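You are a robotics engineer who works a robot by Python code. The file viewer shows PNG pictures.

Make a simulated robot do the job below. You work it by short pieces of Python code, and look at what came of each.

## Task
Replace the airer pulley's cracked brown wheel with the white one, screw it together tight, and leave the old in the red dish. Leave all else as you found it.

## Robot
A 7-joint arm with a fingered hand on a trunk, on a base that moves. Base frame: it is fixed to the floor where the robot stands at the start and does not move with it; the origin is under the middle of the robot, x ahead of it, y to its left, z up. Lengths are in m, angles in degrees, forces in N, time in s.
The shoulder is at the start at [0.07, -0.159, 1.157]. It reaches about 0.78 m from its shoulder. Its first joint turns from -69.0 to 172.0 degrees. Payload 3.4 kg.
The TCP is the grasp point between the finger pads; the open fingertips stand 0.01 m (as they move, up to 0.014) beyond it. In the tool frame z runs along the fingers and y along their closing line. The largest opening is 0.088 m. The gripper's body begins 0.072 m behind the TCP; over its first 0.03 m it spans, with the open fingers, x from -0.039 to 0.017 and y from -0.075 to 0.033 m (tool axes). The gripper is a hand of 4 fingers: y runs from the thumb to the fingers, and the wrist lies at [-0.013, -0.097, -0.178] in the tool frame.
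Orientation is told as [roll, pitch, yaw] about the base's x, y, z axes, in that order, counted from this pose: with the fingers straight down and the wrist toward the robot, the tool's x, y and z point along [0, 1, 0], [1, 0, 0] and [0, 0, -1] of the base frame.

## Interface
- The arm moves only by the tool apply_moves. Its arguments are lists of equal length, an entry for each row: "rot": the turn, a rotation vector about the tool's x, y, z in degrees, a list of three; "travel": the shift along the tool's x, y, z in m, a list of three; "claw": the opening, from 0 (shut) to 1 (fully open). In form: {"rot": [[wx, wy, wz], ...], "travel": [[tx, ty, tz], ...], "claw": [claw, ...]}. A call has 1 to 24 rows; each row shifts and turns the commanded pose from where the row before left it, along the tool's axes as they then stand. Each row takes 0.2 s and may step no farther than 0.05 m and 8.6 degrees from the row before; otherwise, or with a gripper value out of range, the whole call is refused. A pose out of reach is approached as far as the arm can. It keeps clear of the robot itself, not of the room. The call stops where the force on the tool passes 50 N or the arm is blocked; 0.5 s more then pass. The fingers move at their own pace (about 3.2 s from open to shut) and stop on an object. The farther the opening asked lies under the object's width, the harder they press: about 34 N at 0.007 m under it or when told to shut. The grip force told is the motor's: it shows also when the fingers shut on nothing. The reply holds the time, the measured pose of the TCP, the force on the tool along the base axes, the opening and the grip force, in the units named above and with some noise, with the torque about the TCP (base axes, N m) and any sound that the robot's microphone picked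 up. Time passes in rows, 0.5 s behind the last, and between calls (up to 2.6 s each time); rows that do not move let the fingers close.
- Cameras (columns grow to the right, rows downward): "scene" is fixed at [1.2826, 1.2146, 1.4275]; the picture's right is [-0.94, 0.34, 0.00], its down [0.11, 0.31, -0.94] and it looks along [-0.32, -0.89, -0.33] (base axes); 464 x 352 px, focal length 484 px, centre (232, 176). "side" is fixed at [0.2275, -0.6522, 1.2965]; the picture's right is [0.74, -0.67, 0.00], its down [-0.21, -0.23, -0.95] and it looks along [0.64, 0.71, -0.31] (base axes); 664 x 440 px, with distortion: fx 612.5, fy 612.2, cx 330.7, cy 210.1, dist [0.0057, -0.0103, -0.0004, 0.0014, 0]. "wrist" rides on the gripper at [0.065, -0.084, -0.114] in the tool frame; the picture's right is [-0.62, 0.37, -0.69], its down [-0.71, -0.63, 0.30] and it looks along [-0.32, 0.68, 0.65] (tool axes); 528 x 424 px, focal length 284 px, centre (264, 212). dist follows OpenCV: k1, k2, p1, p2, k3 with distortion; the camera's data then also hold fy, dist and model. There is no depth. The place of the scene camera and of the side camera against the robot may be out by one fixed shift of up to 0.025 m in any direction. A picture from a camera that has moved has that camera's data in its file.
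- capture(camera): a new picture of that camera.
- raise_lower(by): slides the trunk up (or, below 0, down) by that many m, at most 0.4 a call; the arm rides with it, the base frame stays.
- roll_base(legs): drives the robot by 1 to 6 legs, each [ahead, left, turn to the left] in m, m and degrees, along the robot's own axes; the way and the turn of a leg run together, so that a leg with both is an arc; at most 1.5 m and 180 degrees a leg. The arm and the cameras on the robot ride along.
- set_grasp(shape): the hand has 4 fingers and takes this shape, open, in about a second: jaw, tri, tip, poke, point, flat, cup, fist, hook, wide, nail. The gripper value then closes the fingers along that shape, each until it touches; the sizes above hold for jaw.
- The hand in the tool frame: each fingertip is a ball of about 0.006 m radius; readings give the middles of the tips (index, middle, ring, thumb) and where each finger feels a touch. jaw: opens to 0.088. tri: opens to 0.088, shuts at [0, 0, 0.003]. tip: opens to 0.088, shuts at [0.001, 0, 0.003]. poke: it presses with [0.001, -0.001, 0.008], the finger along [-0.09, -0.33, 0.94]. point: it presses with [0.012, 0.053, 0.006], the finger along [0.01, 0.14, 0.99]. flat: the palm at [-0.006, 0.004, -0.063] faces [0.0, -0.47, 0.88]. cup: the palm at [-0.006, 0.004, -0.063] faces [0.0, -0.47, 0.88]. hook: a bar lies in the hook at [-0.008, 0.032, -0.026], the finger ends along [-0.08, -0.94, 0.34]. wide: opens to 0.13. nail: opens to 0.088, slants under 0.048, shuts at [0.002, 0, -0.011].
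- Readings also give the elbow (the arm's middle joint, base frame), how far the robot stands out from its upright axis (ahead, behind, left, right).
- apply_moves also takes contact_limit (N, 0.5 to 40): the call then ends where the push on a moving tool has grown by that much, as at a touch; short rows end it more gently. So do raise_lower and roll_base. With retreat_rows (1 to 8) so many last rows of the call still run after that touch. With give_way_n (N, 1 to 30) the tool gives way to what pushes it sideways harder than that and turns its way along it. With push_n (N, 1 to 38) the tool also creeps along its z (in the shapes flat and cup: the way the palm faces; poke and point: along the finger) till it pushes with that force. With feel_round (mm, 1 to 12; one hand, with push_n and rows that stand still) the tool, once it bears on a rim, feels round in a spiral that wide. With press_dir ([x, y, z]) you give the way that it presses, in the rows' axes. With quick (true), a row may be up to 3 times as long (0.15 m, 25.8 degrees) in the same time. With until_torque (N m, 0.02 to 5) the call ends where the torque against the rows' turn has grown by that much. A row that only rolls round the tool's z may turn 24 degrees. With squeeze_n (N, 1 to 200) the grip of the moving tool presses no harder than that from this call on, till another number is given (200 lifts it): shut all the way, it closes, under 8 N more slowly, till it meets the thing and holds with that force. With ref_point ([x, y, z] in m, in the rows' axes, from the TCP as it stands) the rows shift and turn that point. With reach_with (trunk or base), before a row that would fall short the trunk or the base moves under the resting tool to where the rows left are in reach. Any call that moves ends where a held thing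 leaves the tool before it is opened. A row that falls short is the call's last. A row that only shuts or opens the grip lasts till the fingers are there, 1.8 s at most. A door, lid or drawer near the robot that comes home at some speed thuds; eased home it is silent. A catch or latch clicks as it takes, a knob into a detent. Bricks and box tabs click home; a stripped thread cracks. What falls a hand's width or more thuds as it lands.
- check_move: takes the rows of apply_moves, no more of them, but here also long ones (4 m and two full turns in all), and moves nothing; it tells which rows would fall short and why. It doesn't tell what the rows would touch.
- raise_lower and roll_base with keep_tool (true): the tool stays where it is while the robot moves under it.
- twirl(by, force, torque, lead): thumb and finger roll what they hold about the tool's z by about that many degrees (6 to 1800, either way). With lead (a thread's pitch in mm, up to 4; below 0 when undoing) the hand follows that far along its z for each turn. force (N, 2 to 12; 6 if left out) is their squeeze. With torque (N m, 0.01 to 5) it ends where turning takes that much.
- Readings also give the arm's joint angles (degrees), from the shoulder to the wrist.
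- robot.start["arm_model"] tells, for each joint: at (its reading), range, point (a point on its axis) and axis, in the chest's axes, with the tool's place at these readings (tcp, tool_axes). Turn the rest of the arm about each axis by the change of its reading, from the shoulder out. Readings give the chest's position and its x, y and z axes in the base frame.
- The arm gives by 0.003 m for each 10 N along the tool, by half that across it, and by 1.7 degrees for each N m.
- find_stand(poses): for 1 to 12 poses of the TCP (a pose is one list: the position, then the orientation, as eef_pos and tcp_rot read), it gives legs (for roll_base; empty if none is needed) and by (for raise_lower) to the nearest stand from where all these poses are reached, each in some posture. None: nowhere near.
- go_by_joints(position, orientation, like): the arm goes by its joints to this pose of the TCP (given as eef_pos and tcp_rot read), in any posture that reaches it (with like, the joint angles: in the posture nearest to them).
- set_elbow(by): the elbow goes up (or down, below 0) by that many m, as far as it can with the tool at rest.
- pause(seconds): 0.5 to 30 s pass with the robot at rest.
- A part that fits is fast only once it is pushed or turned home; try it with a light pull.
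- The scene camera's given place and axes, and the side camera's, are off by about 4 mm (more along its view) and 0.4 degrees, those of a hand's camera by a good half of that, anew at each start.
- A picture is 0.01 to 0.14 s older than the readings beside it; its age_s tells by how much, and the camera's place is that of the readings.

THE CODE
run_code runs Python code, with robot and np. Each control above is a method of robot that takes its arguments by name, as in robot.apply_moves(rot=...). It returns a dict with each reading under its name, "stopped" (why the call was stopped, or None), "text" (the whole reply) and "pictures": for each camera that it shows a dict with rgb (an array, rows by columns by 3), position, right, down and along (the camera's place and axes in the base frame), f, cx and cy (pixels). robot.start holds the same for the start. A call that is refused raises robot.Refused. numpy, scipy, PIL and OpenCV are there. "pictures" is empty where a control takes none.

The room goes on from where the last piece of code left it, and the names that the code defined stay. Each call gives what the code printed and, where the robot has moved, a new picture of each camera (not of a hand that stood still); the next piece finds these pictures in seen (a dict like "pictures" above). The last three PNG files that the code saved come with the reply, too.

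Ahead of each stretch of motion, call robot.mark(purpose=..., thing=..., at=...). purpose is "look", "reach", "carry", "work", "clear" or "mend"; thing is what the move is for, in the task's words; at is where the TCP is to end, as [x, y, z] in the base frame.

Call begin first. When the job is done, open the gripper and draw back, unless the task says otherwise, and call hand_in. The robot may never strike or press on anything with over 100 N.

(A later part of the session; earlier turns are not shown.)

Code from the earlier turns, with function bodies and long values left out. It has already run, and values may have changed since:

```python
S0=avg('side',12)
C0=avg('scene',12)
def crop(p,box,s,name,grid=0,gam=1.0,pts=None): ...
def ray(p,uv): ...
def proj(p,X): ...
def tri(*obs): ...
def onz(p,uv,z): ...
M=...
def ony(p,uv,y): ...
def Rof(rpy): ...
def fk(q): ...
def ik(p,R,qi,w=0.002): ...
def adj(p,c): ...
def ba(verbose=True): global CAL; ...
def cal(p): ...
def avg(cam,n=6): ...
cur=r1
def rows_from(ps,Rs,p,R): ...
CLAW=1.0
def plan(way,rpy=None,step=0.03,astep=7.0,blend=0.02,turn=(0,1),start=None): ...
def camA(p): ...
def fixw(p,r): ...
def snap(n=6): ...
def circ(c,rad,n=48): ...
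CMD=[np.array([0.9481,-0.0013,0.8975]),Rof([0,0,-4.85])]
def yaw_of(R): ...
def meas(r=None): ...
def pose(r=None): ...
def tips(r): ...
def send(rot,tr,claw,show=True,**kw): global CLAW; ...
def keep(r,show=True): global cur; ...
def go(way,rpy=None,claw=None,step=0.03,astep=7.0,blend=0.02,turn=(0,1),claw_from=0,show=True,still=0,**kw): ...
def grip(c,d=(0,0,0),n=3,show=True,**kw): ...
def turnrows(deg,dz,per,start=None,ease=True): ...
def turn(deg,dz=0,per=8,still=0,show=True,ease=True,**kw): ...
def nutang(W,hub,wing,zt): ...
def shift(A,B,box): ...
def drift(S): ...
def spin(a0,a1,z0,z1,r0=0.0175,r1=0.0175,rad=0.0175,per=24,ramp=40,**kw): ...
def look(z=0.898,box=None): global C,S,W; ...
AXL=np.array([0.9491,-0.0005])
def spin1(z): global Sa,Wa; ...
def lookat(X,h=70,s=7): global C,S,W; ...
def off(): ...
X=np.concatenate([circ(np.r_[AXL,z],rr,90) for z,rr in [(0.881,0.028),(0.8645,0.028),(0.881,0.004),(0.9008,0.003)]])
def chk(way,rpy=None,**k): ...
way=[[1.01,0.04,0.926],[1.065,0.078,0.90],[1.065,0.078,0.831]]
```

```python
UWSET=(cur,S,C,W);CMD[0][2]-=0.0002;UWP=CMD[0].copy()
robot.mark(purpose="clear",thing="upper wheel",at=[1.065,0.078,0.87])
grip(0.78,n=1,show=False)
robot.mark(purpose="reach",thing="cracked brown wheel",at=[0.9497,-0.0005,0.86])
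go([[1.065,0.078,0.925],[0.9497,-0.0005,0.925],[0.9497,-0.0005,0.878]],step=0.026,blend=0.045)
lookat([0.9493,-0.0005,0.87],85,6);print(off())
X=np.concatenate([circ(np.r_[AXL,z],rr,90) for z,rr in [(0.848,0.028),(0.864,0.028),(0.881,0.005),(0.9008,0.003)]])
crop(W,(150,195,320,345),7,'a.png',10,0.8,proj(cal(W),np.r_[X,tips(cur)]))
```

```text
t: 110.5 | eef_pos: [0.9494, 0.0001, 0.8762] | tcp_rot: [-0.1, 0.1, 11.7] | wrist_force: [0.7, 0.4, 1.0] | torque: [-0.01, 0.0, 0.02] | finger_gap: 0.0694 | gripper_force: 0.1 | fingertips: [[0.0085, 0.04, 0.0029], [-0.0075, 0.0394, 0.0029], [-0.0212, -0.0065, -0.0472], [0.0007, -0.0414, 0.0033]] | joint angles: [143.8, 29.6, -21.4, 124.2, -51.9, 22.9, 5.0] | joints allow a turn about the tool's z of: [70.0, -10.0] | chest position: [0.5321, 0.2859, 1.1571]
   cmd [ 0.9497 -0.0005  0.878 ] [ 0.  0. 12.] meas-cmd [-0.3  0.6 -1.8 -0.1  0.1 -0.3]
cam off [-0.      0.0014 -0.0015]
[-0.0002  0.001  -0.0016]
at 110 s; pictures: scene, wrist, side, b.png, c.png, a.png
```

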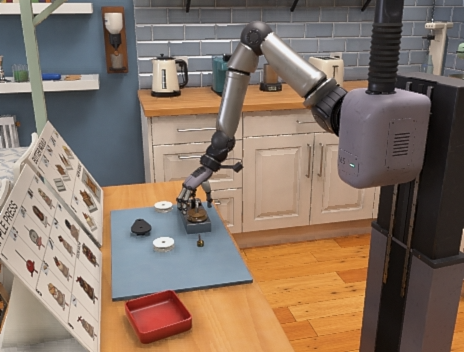

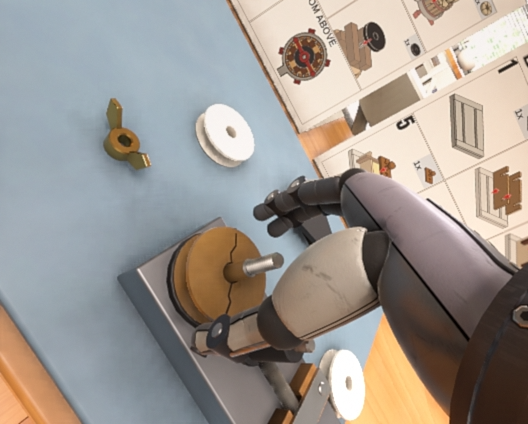

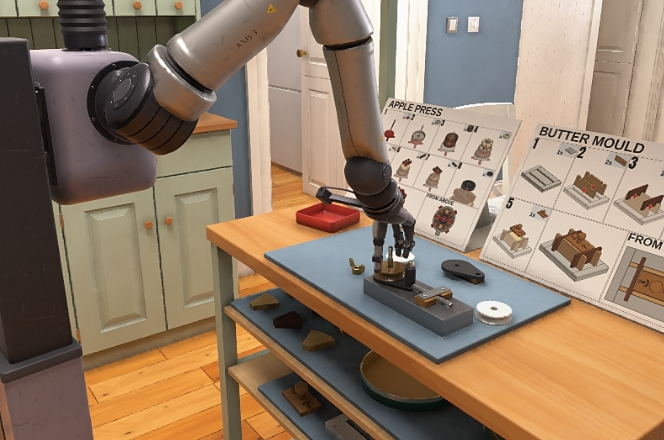

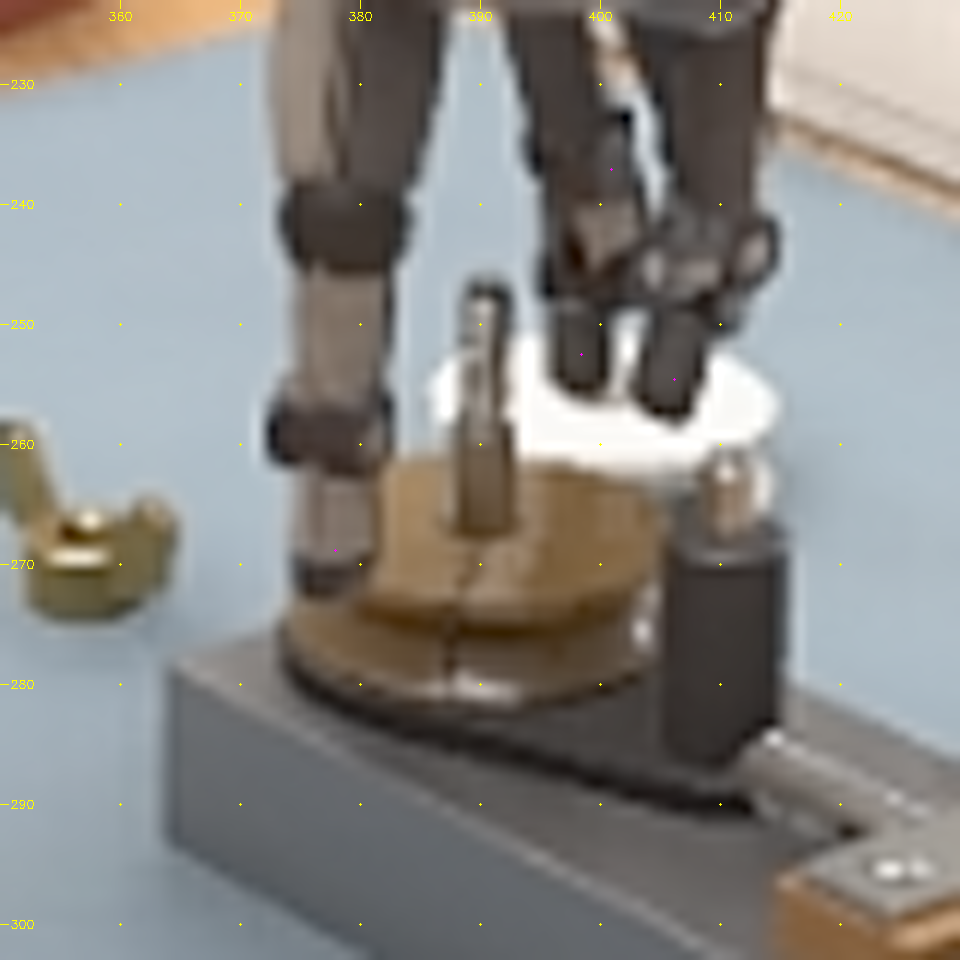

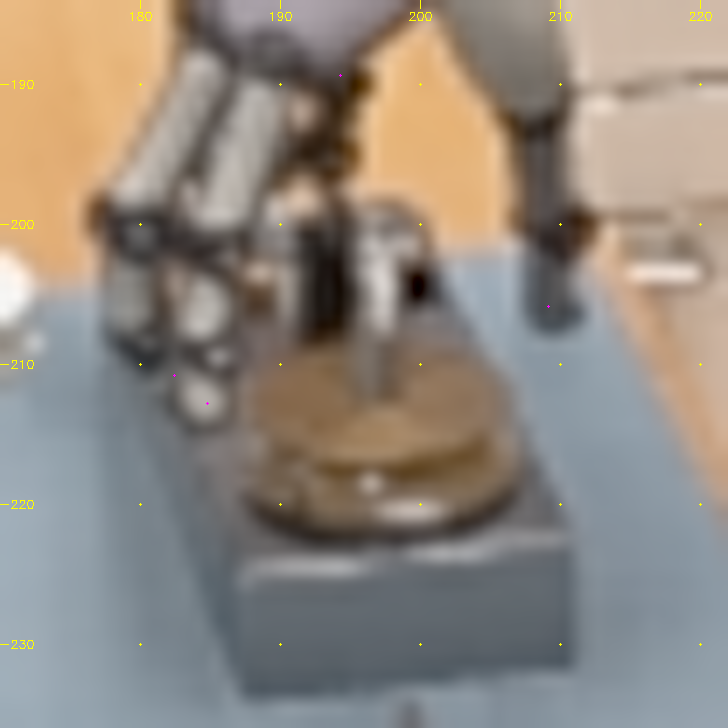

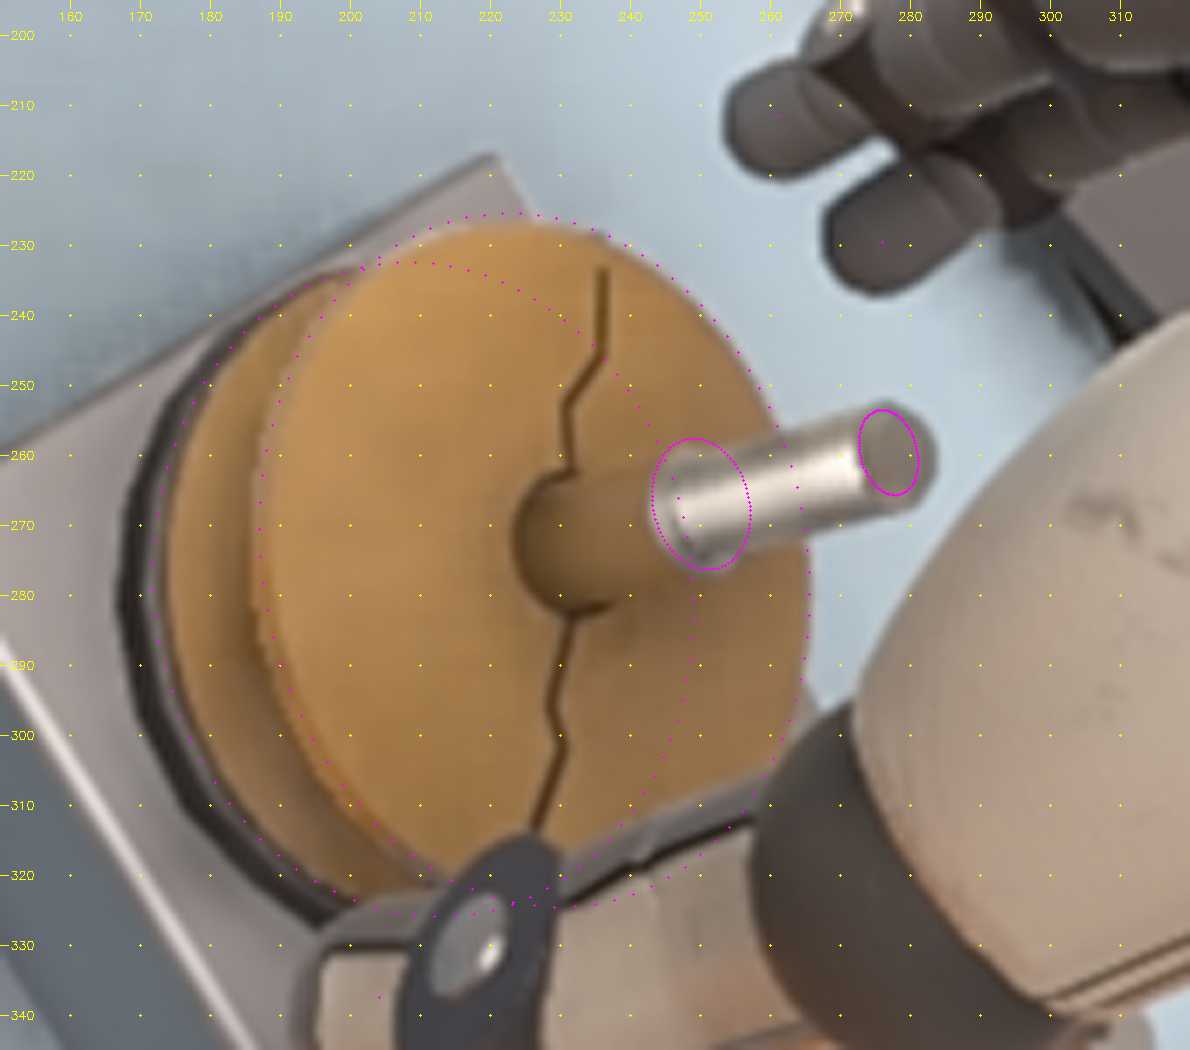

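```python
BOLTV=(cur,S,C,W)
CMD[0]+=np.array([0,0.0003,-0.0007])
r=go([[0.9495,-0.0005,0.860]],claw=0.73,step=0.005,contact_limit=4)
if not r['stopped']:
    r=grip(0,n=4,squeeze_n=9)
    lookat([0.9493,-0.0005,0.87],85,6);print(off());BWG=(cur,S,C,W)
    if 0.046<r['finger_gap']<0.054:
        robot.mark(purpose="carry",thing="cracked brown wheel",at=[1.138,0.372,0.82])
        go([[0.9495,-0.0005,0.925]],step=0.006,contact_limit=4)
        lookat([0.9493,-0.0005,0.90],85,6);print(off());BWUP=(cur,S,C,W)
        crop(W,(135,195,315,355),7,'a.png',10,0.8)
        crop(BWG[3],(165,190,335,340),7,'c.png',10,0.8)
for k in M:
    if 'dish' in k: print(k,tri((cal(S0),M[k][0]),(cal(C0),M[k][1])))
```

```text
t: 111.9 | eef_pos: [0.949, 0.0003, 0.8608] | tcp_rot: [-0.1, 0.1, 11.7] | wrist_force: [0.1, 0.3, -0.4] | torque: [-0.01, 0.03, 0.0] | finger_gap: 0.0651 | gripper_force: 0.0 | fingertips: [[0.0069, 0.0381, 0.003], [-0.0068, 0.0386, 0.0019], [-0.0212, -0.0065, -0.0472], [-0.0002, -0.0385, 0.0027]] | joint angles: [139.6, 29.6, -20.4, 122.9, -50.2, 25.6, 3.6] | joints allow a turn about the tool's z of: [70.0, -10.0] | chest position: [0.5323, 0.2859, 1.1571]
   cmd [ 0.9495 -0.0005  0.86  ] [ 0.  0. 12.] meas-cmd [-0.5  0.8  0.8 -0.1  0.1 -0.3]
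t: 113.7 | eef_pos: [0.9489, 0.0003, 0.8606] | tcp_rot: [0.0, 0.1, 11.7] | wrist_force: [0.1, 0.3, -0.4] | mean force: [0.2, 0.22, 0.05] | torque: [0.01, 0.02, -0.02] | finger_gap: 0.0487 | gripper_force: 9.2 | fingertips: [[0.0076, 0.0294, 0.0027], [-0.0064, 0.0283, 0.0027], [-0.0214, -0.0056, -0.0518], [0.0001, -0.0326, 0.003]] | touch: [[0.0054, 0.0258, 0.0027], [-0.0074, 0.0254, 0.0036], -, [0.0, -0.0281, 0.003]] | joint angles: [139.5, 29.6, -20.4, 122.9, -50.1, 25.6, 3.6] | joints allow a turn about the tool's z of: [70.0, -10.0] | chest position: [0.5322, 0.2859, 1.1571]
   cmd [ 0.9495 -0.0005  0.86  ] [ 0.  0. 12.] meas-cmd [-0.6  0.8  0.6 -0.   0.1 -0.3]
cam off [ 0.0015  0.0004 -0.0007]
[ 0.0004  0.0006 -0.    ]
t: 117.3 | eef_pos: [0.9484, -0.0005, 0.9251] | tcp_rot: [0.0, 0.1, 11.7] | wrist_force: [0.1, 0.7, -1.0] | torque: [0.01, 0.01, 0.01] | finger_gap: 0.0487 | gripper_force: 9.4 | fingertips: [[0.0076, 0.0294, 0.0027], [-0.0064, 0.0283, 0.0027], [-0.0202, -0.0034, -0.0562], [0.0001, -0.0326, 0.003]] | touch: [[0.0062, 0.0265, 0.0025], [-0.007, 0.025, 0.0028], -, [-0.0007, -0.0281, 0.0026]] | joint angles: [157.1, 31.1, -23.5, 127.1, -59.7, 13.0, 11.1] | joints allow a turn about the tool's z of: [60.0, 0.0] | chest position: [0.532, 0.2858, 1.1571]
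   cmd [ 0.9495 -0.0005  0.925 ] [ 0.  0. 12.] meas-cmd [-1.1  0.   0.1 -0.   0.1 -0.3]
cam off [ 0.0008 -0.      0.0005]
[-0.0002 -0.      0.0003]
dish-y-x (array([1.0933, 0.3089, 0.829 ]), [0.0002, 0.0002])
dish+y-x (array([1.0789, 0.42  , 0.8301]), [0.0006, 0.0006])
dish+y+x (array([1.1811, 0.4359, 0.8301]), [0.0006, 0.0006])
dish-y+x (array([1.1959, 0.3222, 0.8286]), [0.0008, 0.0008])
at 117 s; pictures: scene, wrist, side, b.png, a.png, c.png
```

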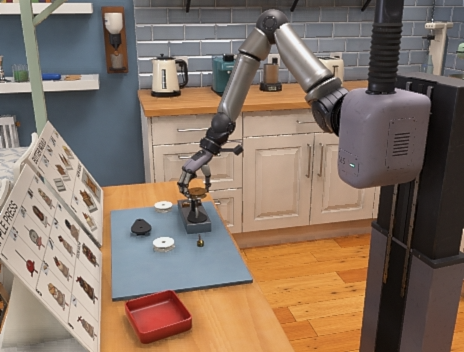

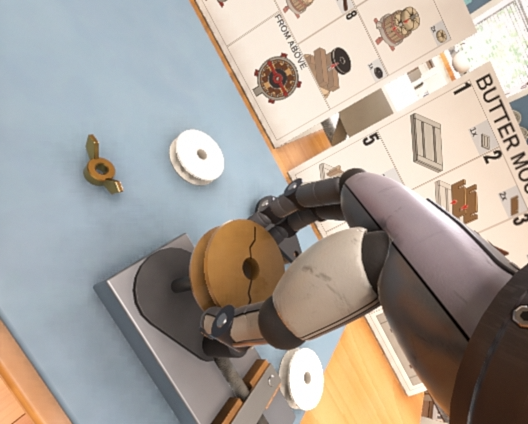

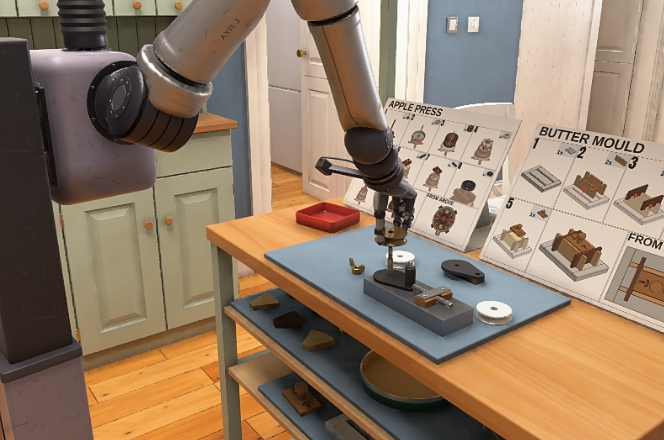

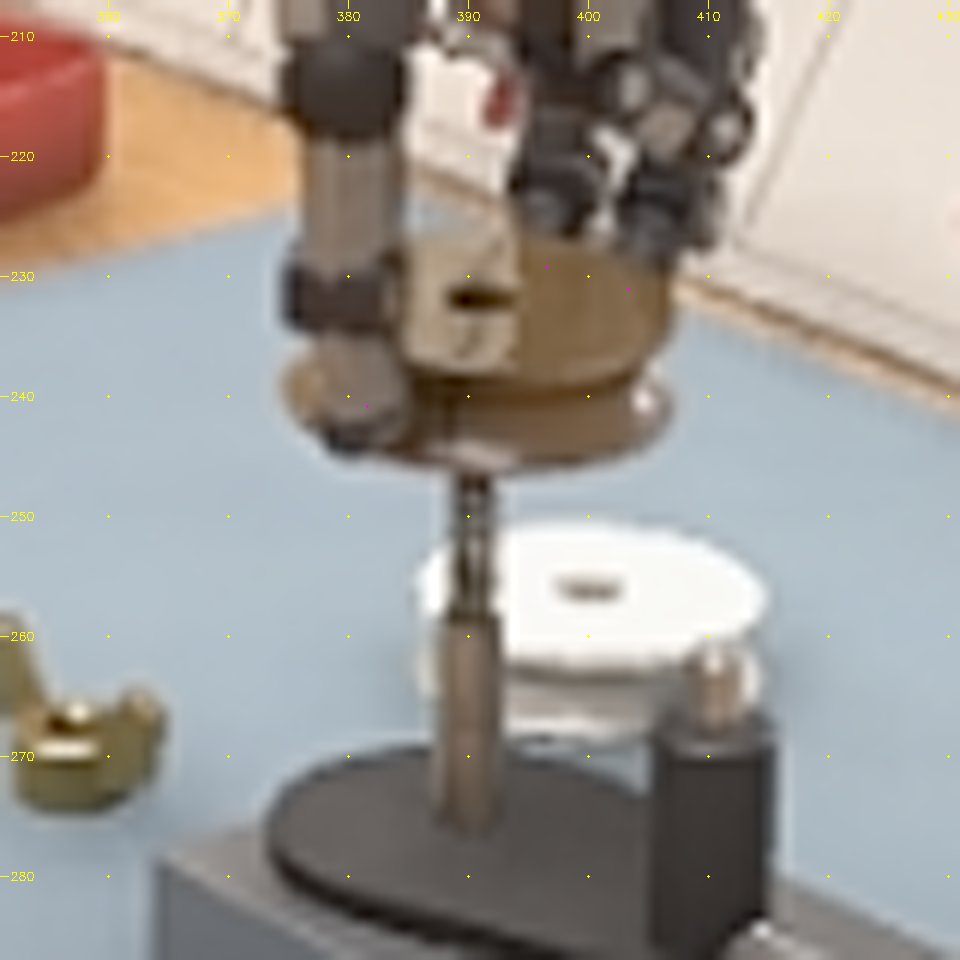

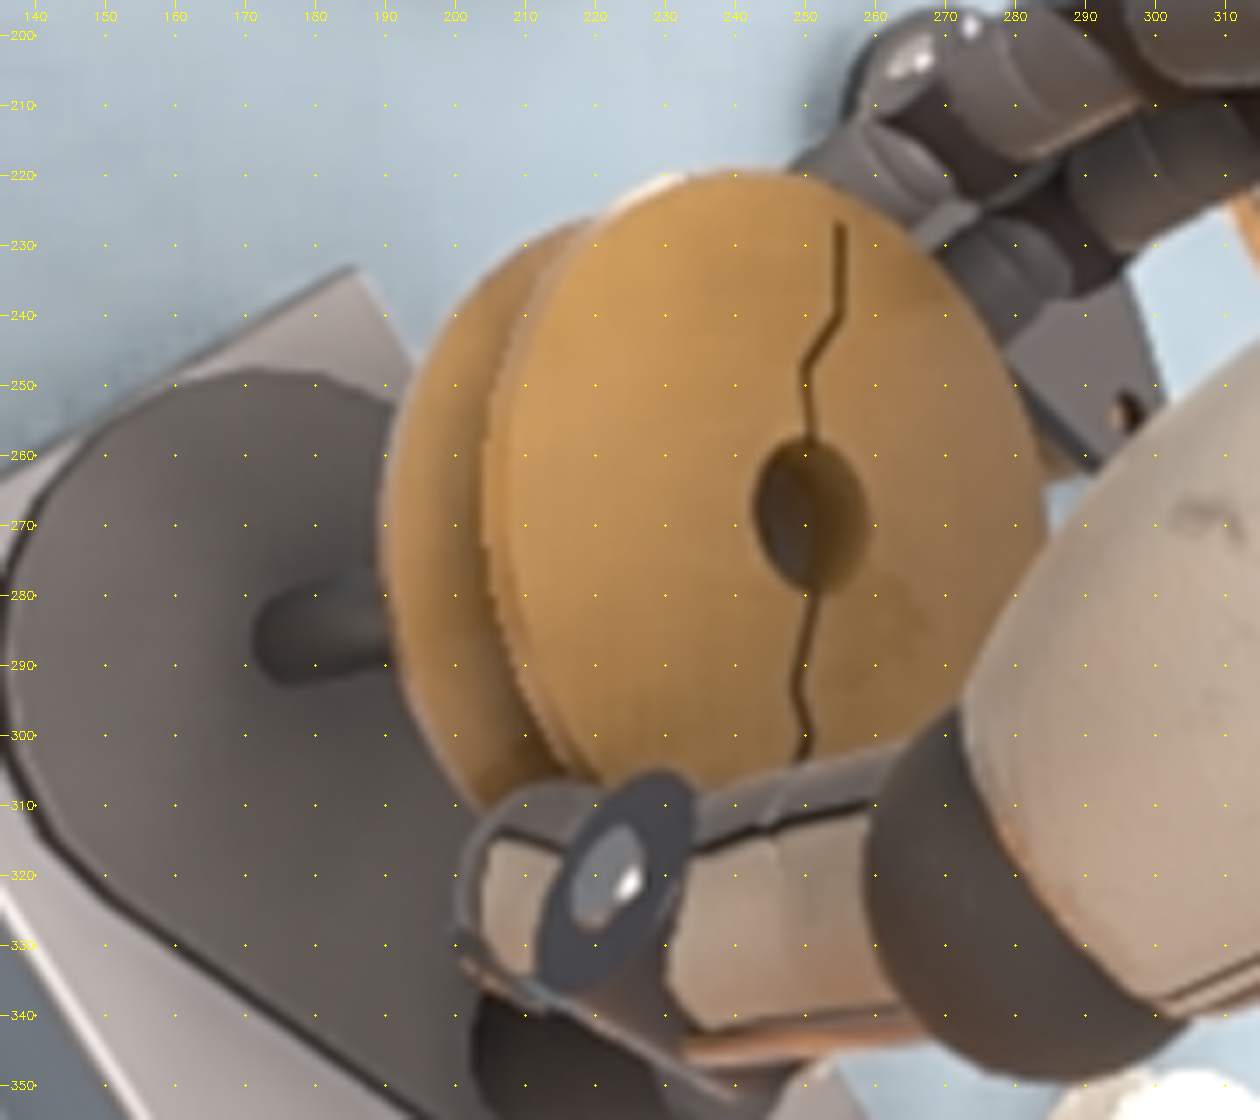

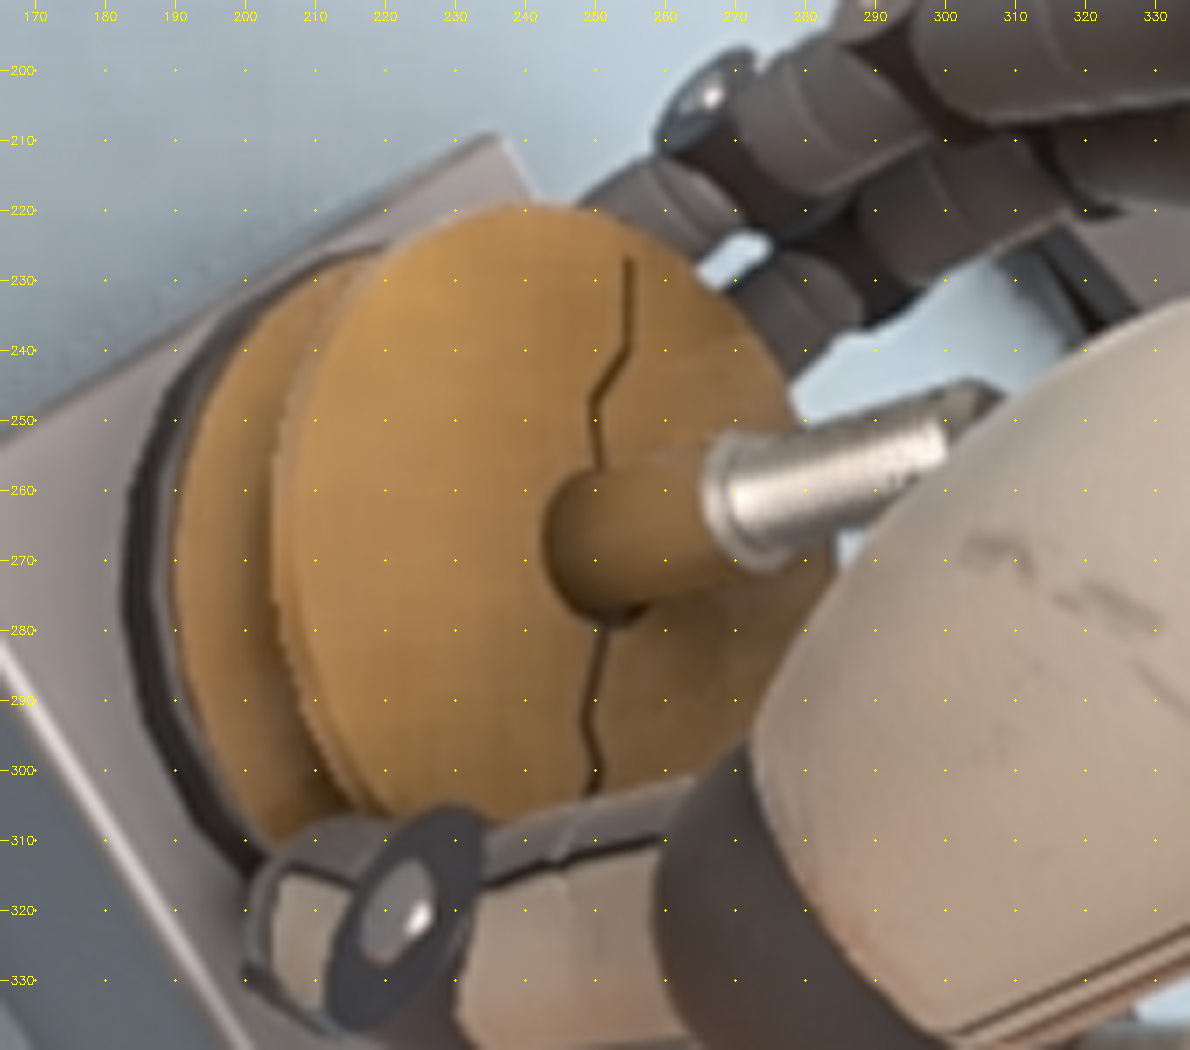

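```python
way=[[1.04,0.18,0.93],[1.137,0.372,0.905],[1.137,0.372,0.848]]
if chk(way,[0,0,42],step=0.032,blend=0.04):
    robot.mark(purpose="carry",thing="cracked brown wheel",at=[1.137,0.372,0.82])
    go(way,[0,0,42],step=0.032,blend=0.04)
    lookat(pose()[0]-[0,0,0.015],130,4);print(off())
```

```text
20 every row is in reach
t: 122.5 | eef_pos: [1.1379, 0.3728, 0.8498] | tcp_rot: [0.1, 0.1, 41.7] | wrist_force: [-0.5, 0.8, 0.0] | torque: [-0.03, -0.01, 0.01] | finger_gap: 0.0487 | gripper_force: 9.3 | fingertips: [[0.0076, 0.0294, 0.0027], [-0.0064, 0.0283, 0.0027], [-0.0202, -0.0034, -0.0562], [0.0001, -0.0326, 0.003]] | touch: [[0.0064, 0.0256, 0.0029], [-0.0074, 0.0246, 0.003], -, [0.0, -0.0277, 0.0024]] | joint angles: [101.9, -1.2, 35.5, 62.9, -46.5, -15.0, 0.8] | joints allow a turn about the tool's z of: [20.0, -40.0] | chest position: [0.5329, 0.288, 1.1573]
   cmd [1.137 0.372 0.848] [ 0.  0. 42.] meas-cmd [ 0.9  0.8  1.8  0.   0.1 -0.3]
cam off [ 0.0014  0.0018 -0.0001]
[0.0012 0.0013 0.0008]
at 122 s; pictures: scene, wrist, side, a.png, b.png, c.png
```

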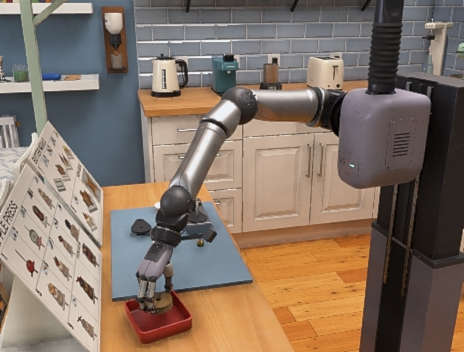

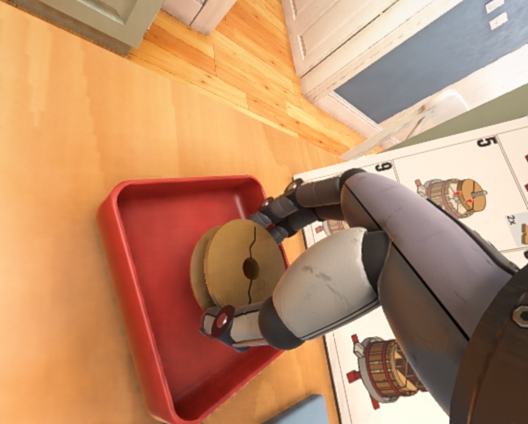

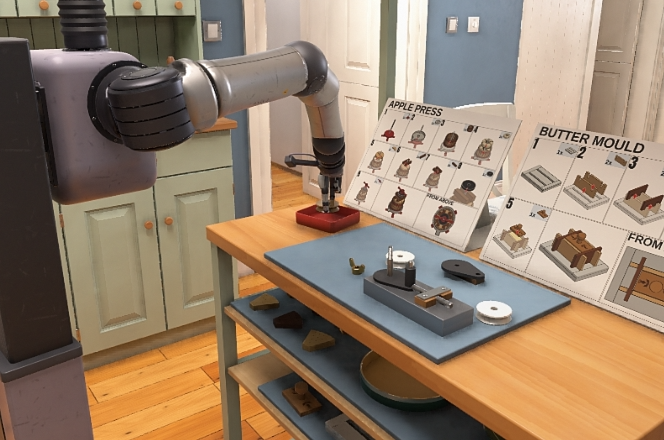

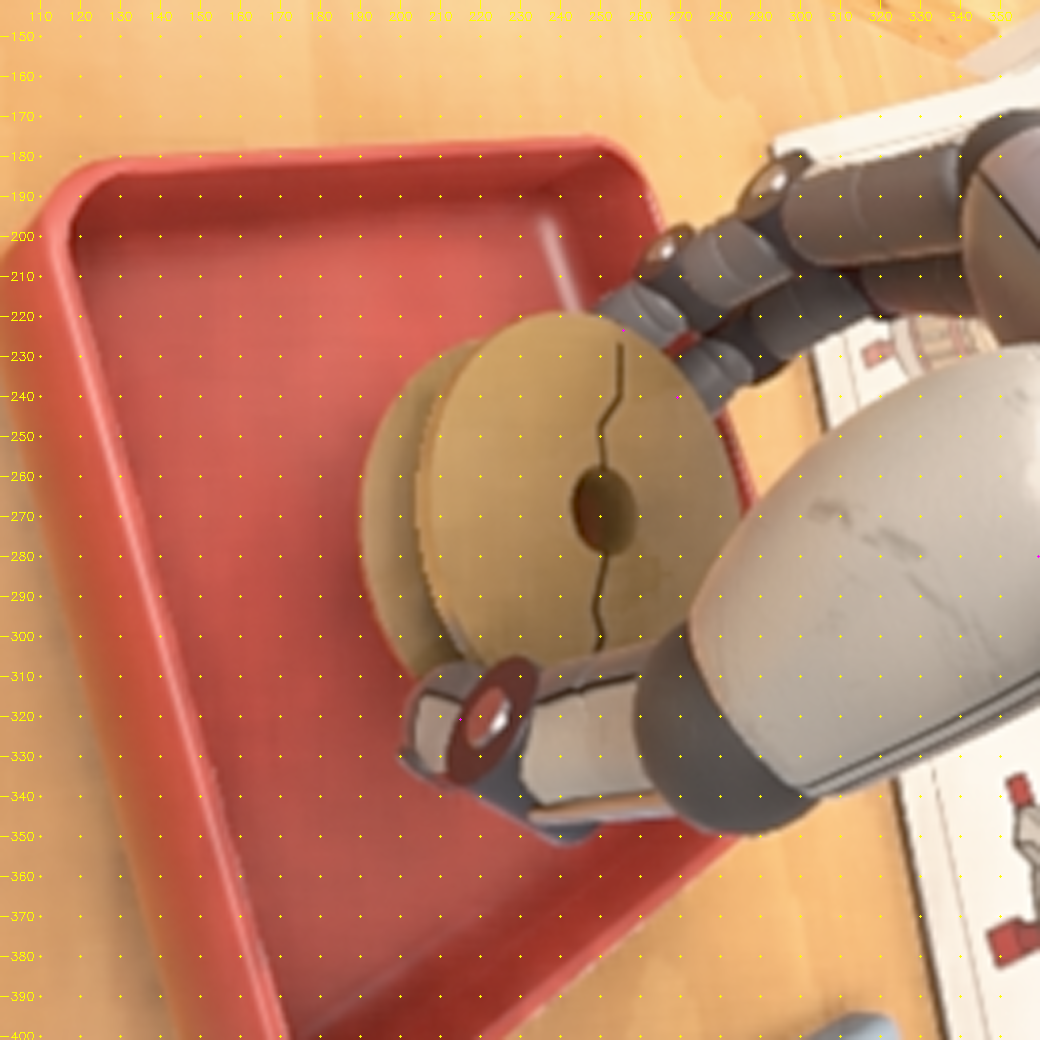

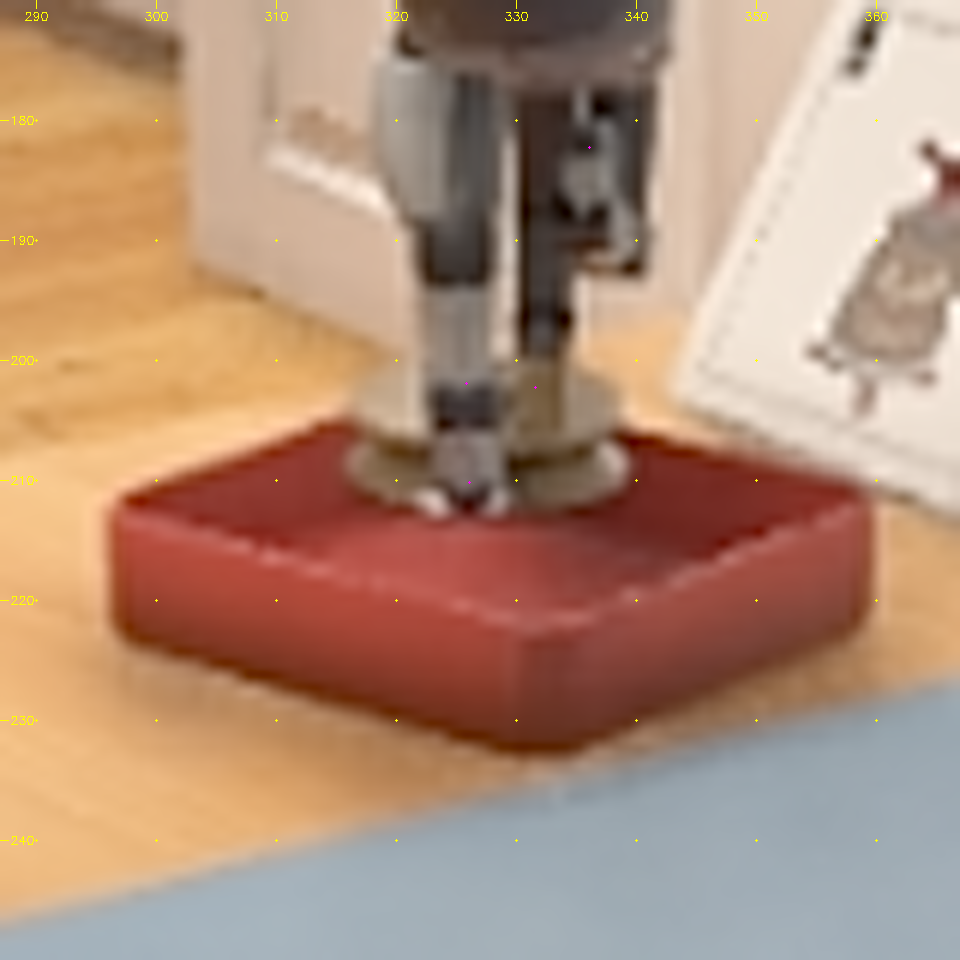

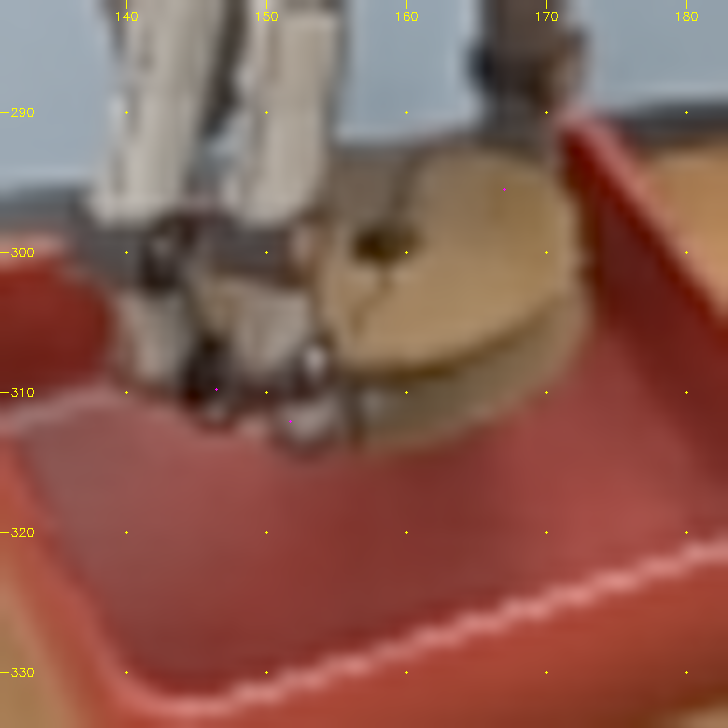

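```python
def down(z,dxy=(0,0),fast=0.005,slow=0.0015,zslow=None,**kw):
    p,R=pose();zs=[];zz=p[2];zslow=z+0.008 if zslow is None else zslow
    while zz>z+1e-6:
        zz=max(z,zz-(max(slow,min(fast,zz-zslow)) if zz>zslow else slow));zs.append(zz)
    ps=[np.r_[p[:2]+np.array(dxy)*min(1,(i+1)/2),h] for i,h in enumerate(zs)]
    rot,tr=rows_from(ps,[R]*len(ps),p,R);assert len(rot)<=24,len(rot)
    return send(rot,tr,[CLAW]*len(rot),**kw)
down(0.809,(-0.001,0),zslow=0.825,slow=0.002,contact_limit=2.5)
lookat(pose()[0],130,4);print(off())
```

```text
t: 125.5 | eef_pos: [1.136, 0.3711, 0.8162] | tcp_rot: [0.1, 0.1, 41.7] | wrist_force: [0.6, 0.5, 0.4] | torque: [-0.02, -0.02, -0.03] | finger_gap: 0.0483 | gripper_force: 8.5 | fingertips: [[0.0076, 0.0294, 0.0027], [-0.0064, 0.0283, 0.0027], [-0.0202, -0.0034, -0.0562], [0.0001, -0.0326, 0.003]] | touch: [[0.0058, 0.0255, 0.0031], [-0.007, 0.0253, 0.003], -, [-0.0002, -0.0292, 0.0032]] | joint angles: [96.9, -2.3, 34.7, 59.2, -46.7, -13.2, -0.5] | joints allow a turn about the tool's z of: [20.0, -40.0] | chest position: [0.5327, 0.288, 1.1573] | stopped in row 13: the force on the tool changed by as much as was asked; the commanded pose now lies on the row's line, as far along as the tool got
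   cmd [1.136  0.372  0.8162] [ 0.  0. 42.] meas-cmd [-0.  -0.9  0.   0.   0.1 -0.3]
cam off [ 0.0016  0.0009 -0.0008]
[ 0.0008  0.     -0.0004]
at 125 s; pictures: scene, wrist, side, a.png, b.png, c.png
```

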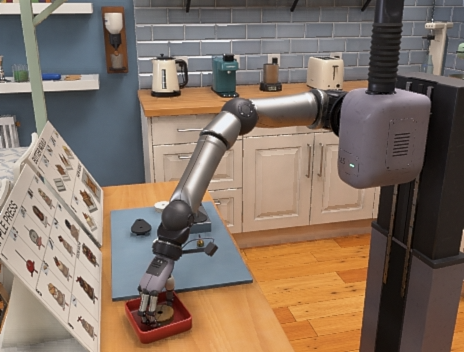

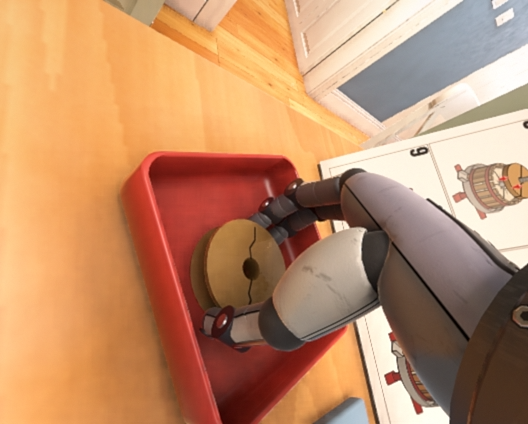

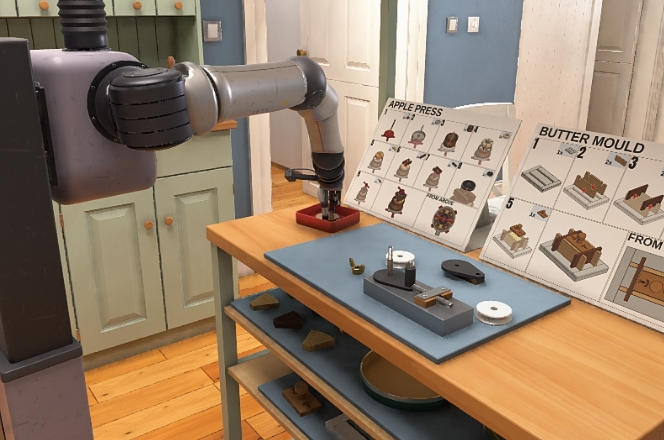

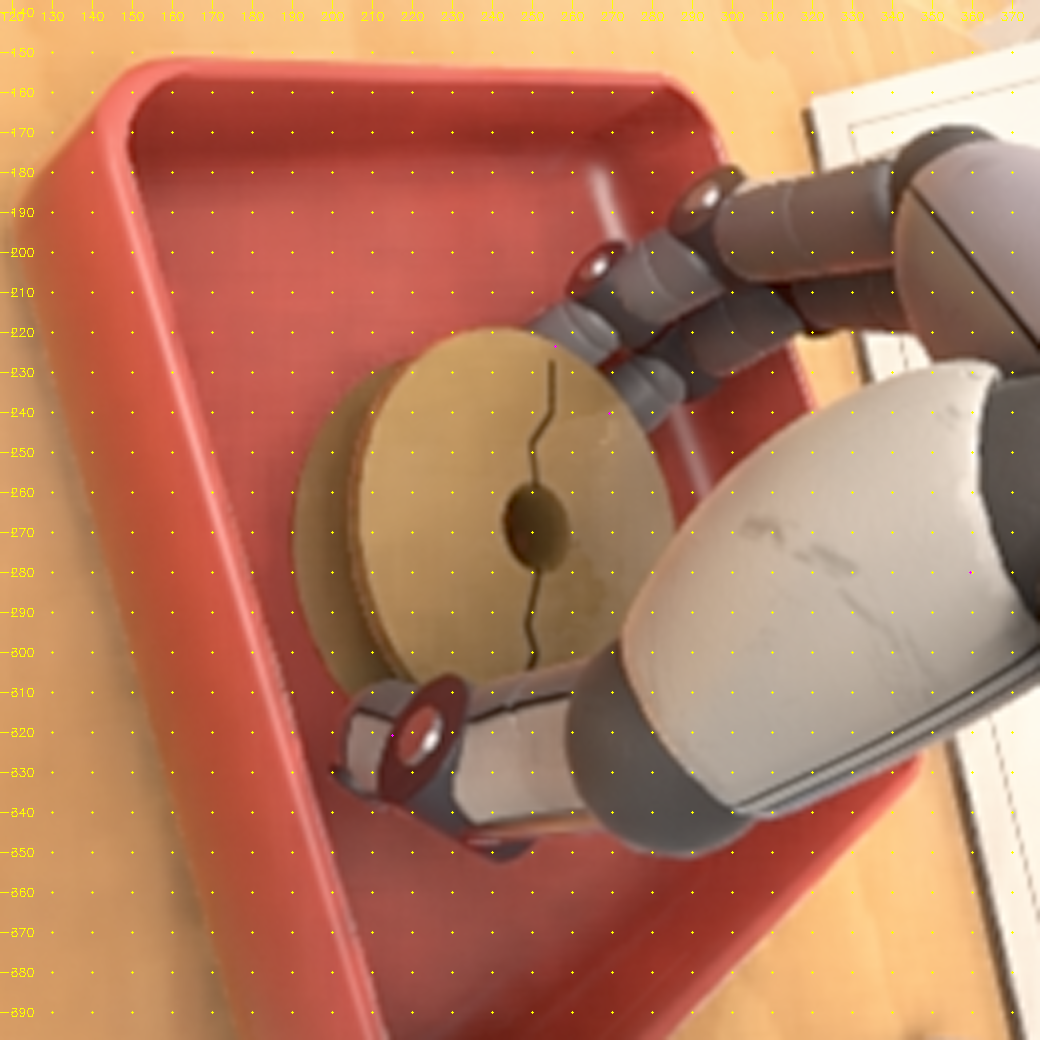

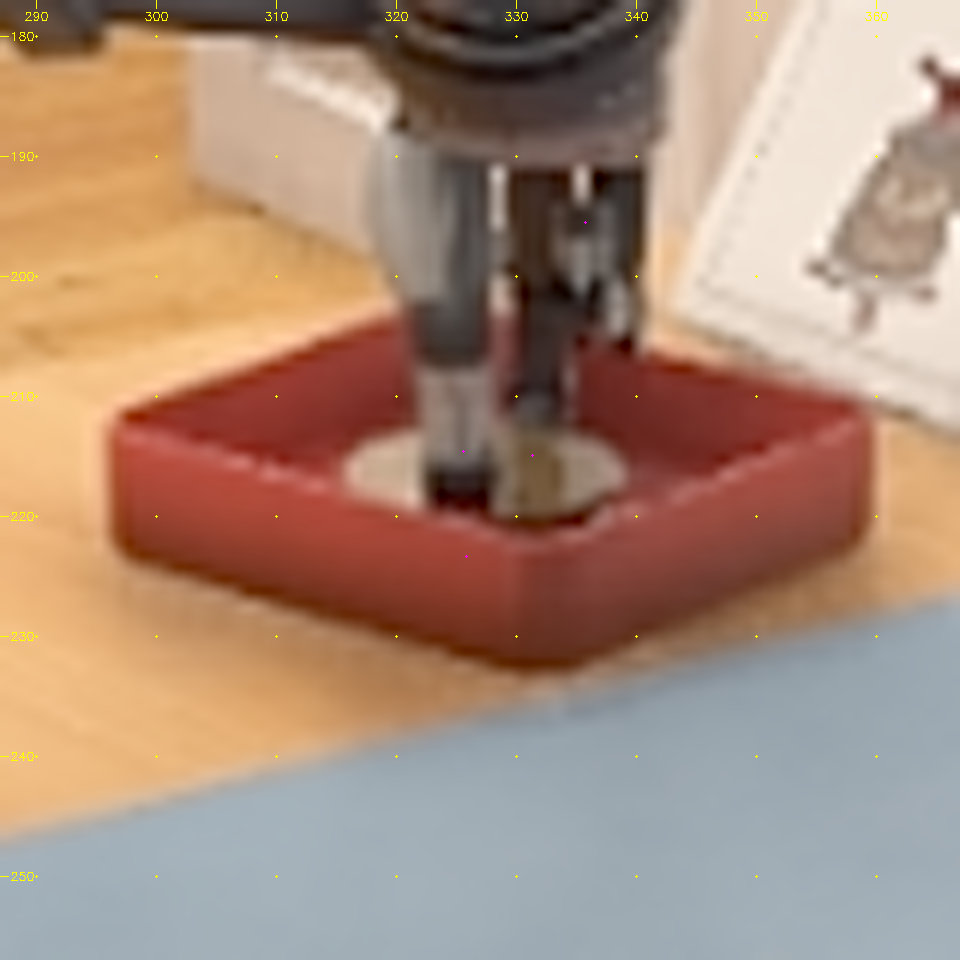

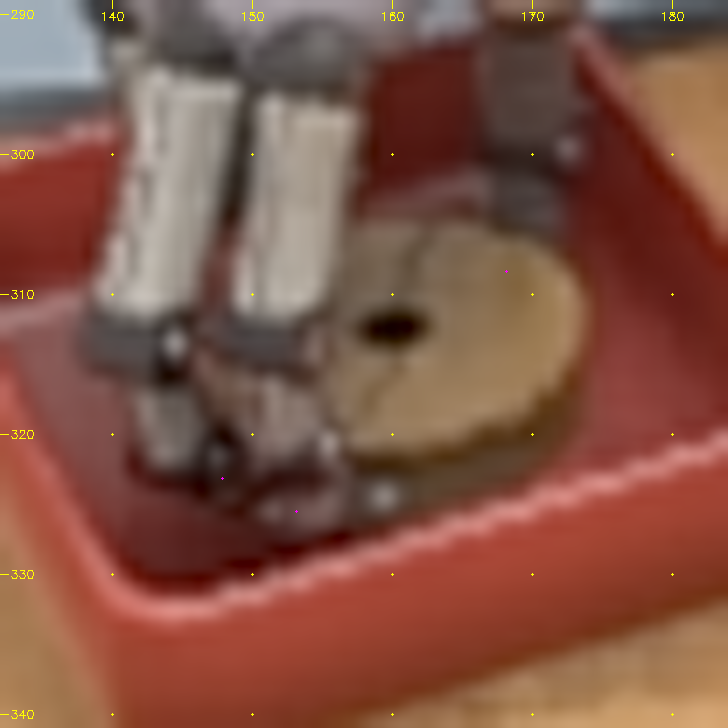

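```python
robot.mark(purpose="clear",thing="cracked brown wheel",at=[1.136,0.372,0.87])
grip(0.72,n=1,show=False)
way=[[1.136,0.372,0.91],[1.0095,-0.1705,0.915],[1.0095,-0.1705,0.848]]
if chk(way,[0,0,25],step=0.042,blend=0.05,turn=(0.1,0.9)):
    robot.mark(purpose="reach",thing="white wheel",at=[1.0095,-0.1705,0.824])
    go(way,[0,0,25],step=0.042,blend=0.05,turn=(0.1,0.9),claw=0.8,claw_from=0.3)
    lookat(pose()[0]-[0,0,0.02],85,6);print(off())
    X=np.concatenate([circ([1.0095,-0.1705,z],rr,90) for z,rr in [(0.8275,0.028),(0.8115,0.028),(0.8275,0.0057)]])
    crop(W,(145,205,315,375),6,'a.png',10,1.0,proj(cal(W),np.r_[X,tips(cur)]))
```

```text
22 every row is in reach
t: 131.9 | eef_pos: [1.0073, -0.1712, 0.8471] | tcp_rot: [0.0, -0.1, 24.9] | wrist_force: [-0.4, -0.3, -0.6] | torque: [0.0, -0.01, -0.02] | finger_gap: 0.0705 | gripper_force: 0.1 | fingertips: [[0.0077, 0.041, 0.0029], [-0.0076, 0.0413, 0.0029], [-0.0211, -0.0057, -0.0466], [-0.0008, -0.0416, 0.0017]] | joint angles: [117.0, 76.0, 27.4, 72.3, -29.9, -34.4, -67.0] | joints allow a turn about the tool's z of: [180.0, -50.0] | chest position: [0.5318, 0.2864, 1.1592]
   cmd [ 1.0095 -0.1705  0.848 ] [ 0.  0. 25.] meas-cmd [-2.2 -0.7 -0.9  0.  -0.1 -0.1]
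cam off [-0.001  -0.0011 -0.0014]
[-0.0016 -0.0009 -0.0011]
at 132 s; pictures: scene, wrist, side, b.png, c.png, a.png
```

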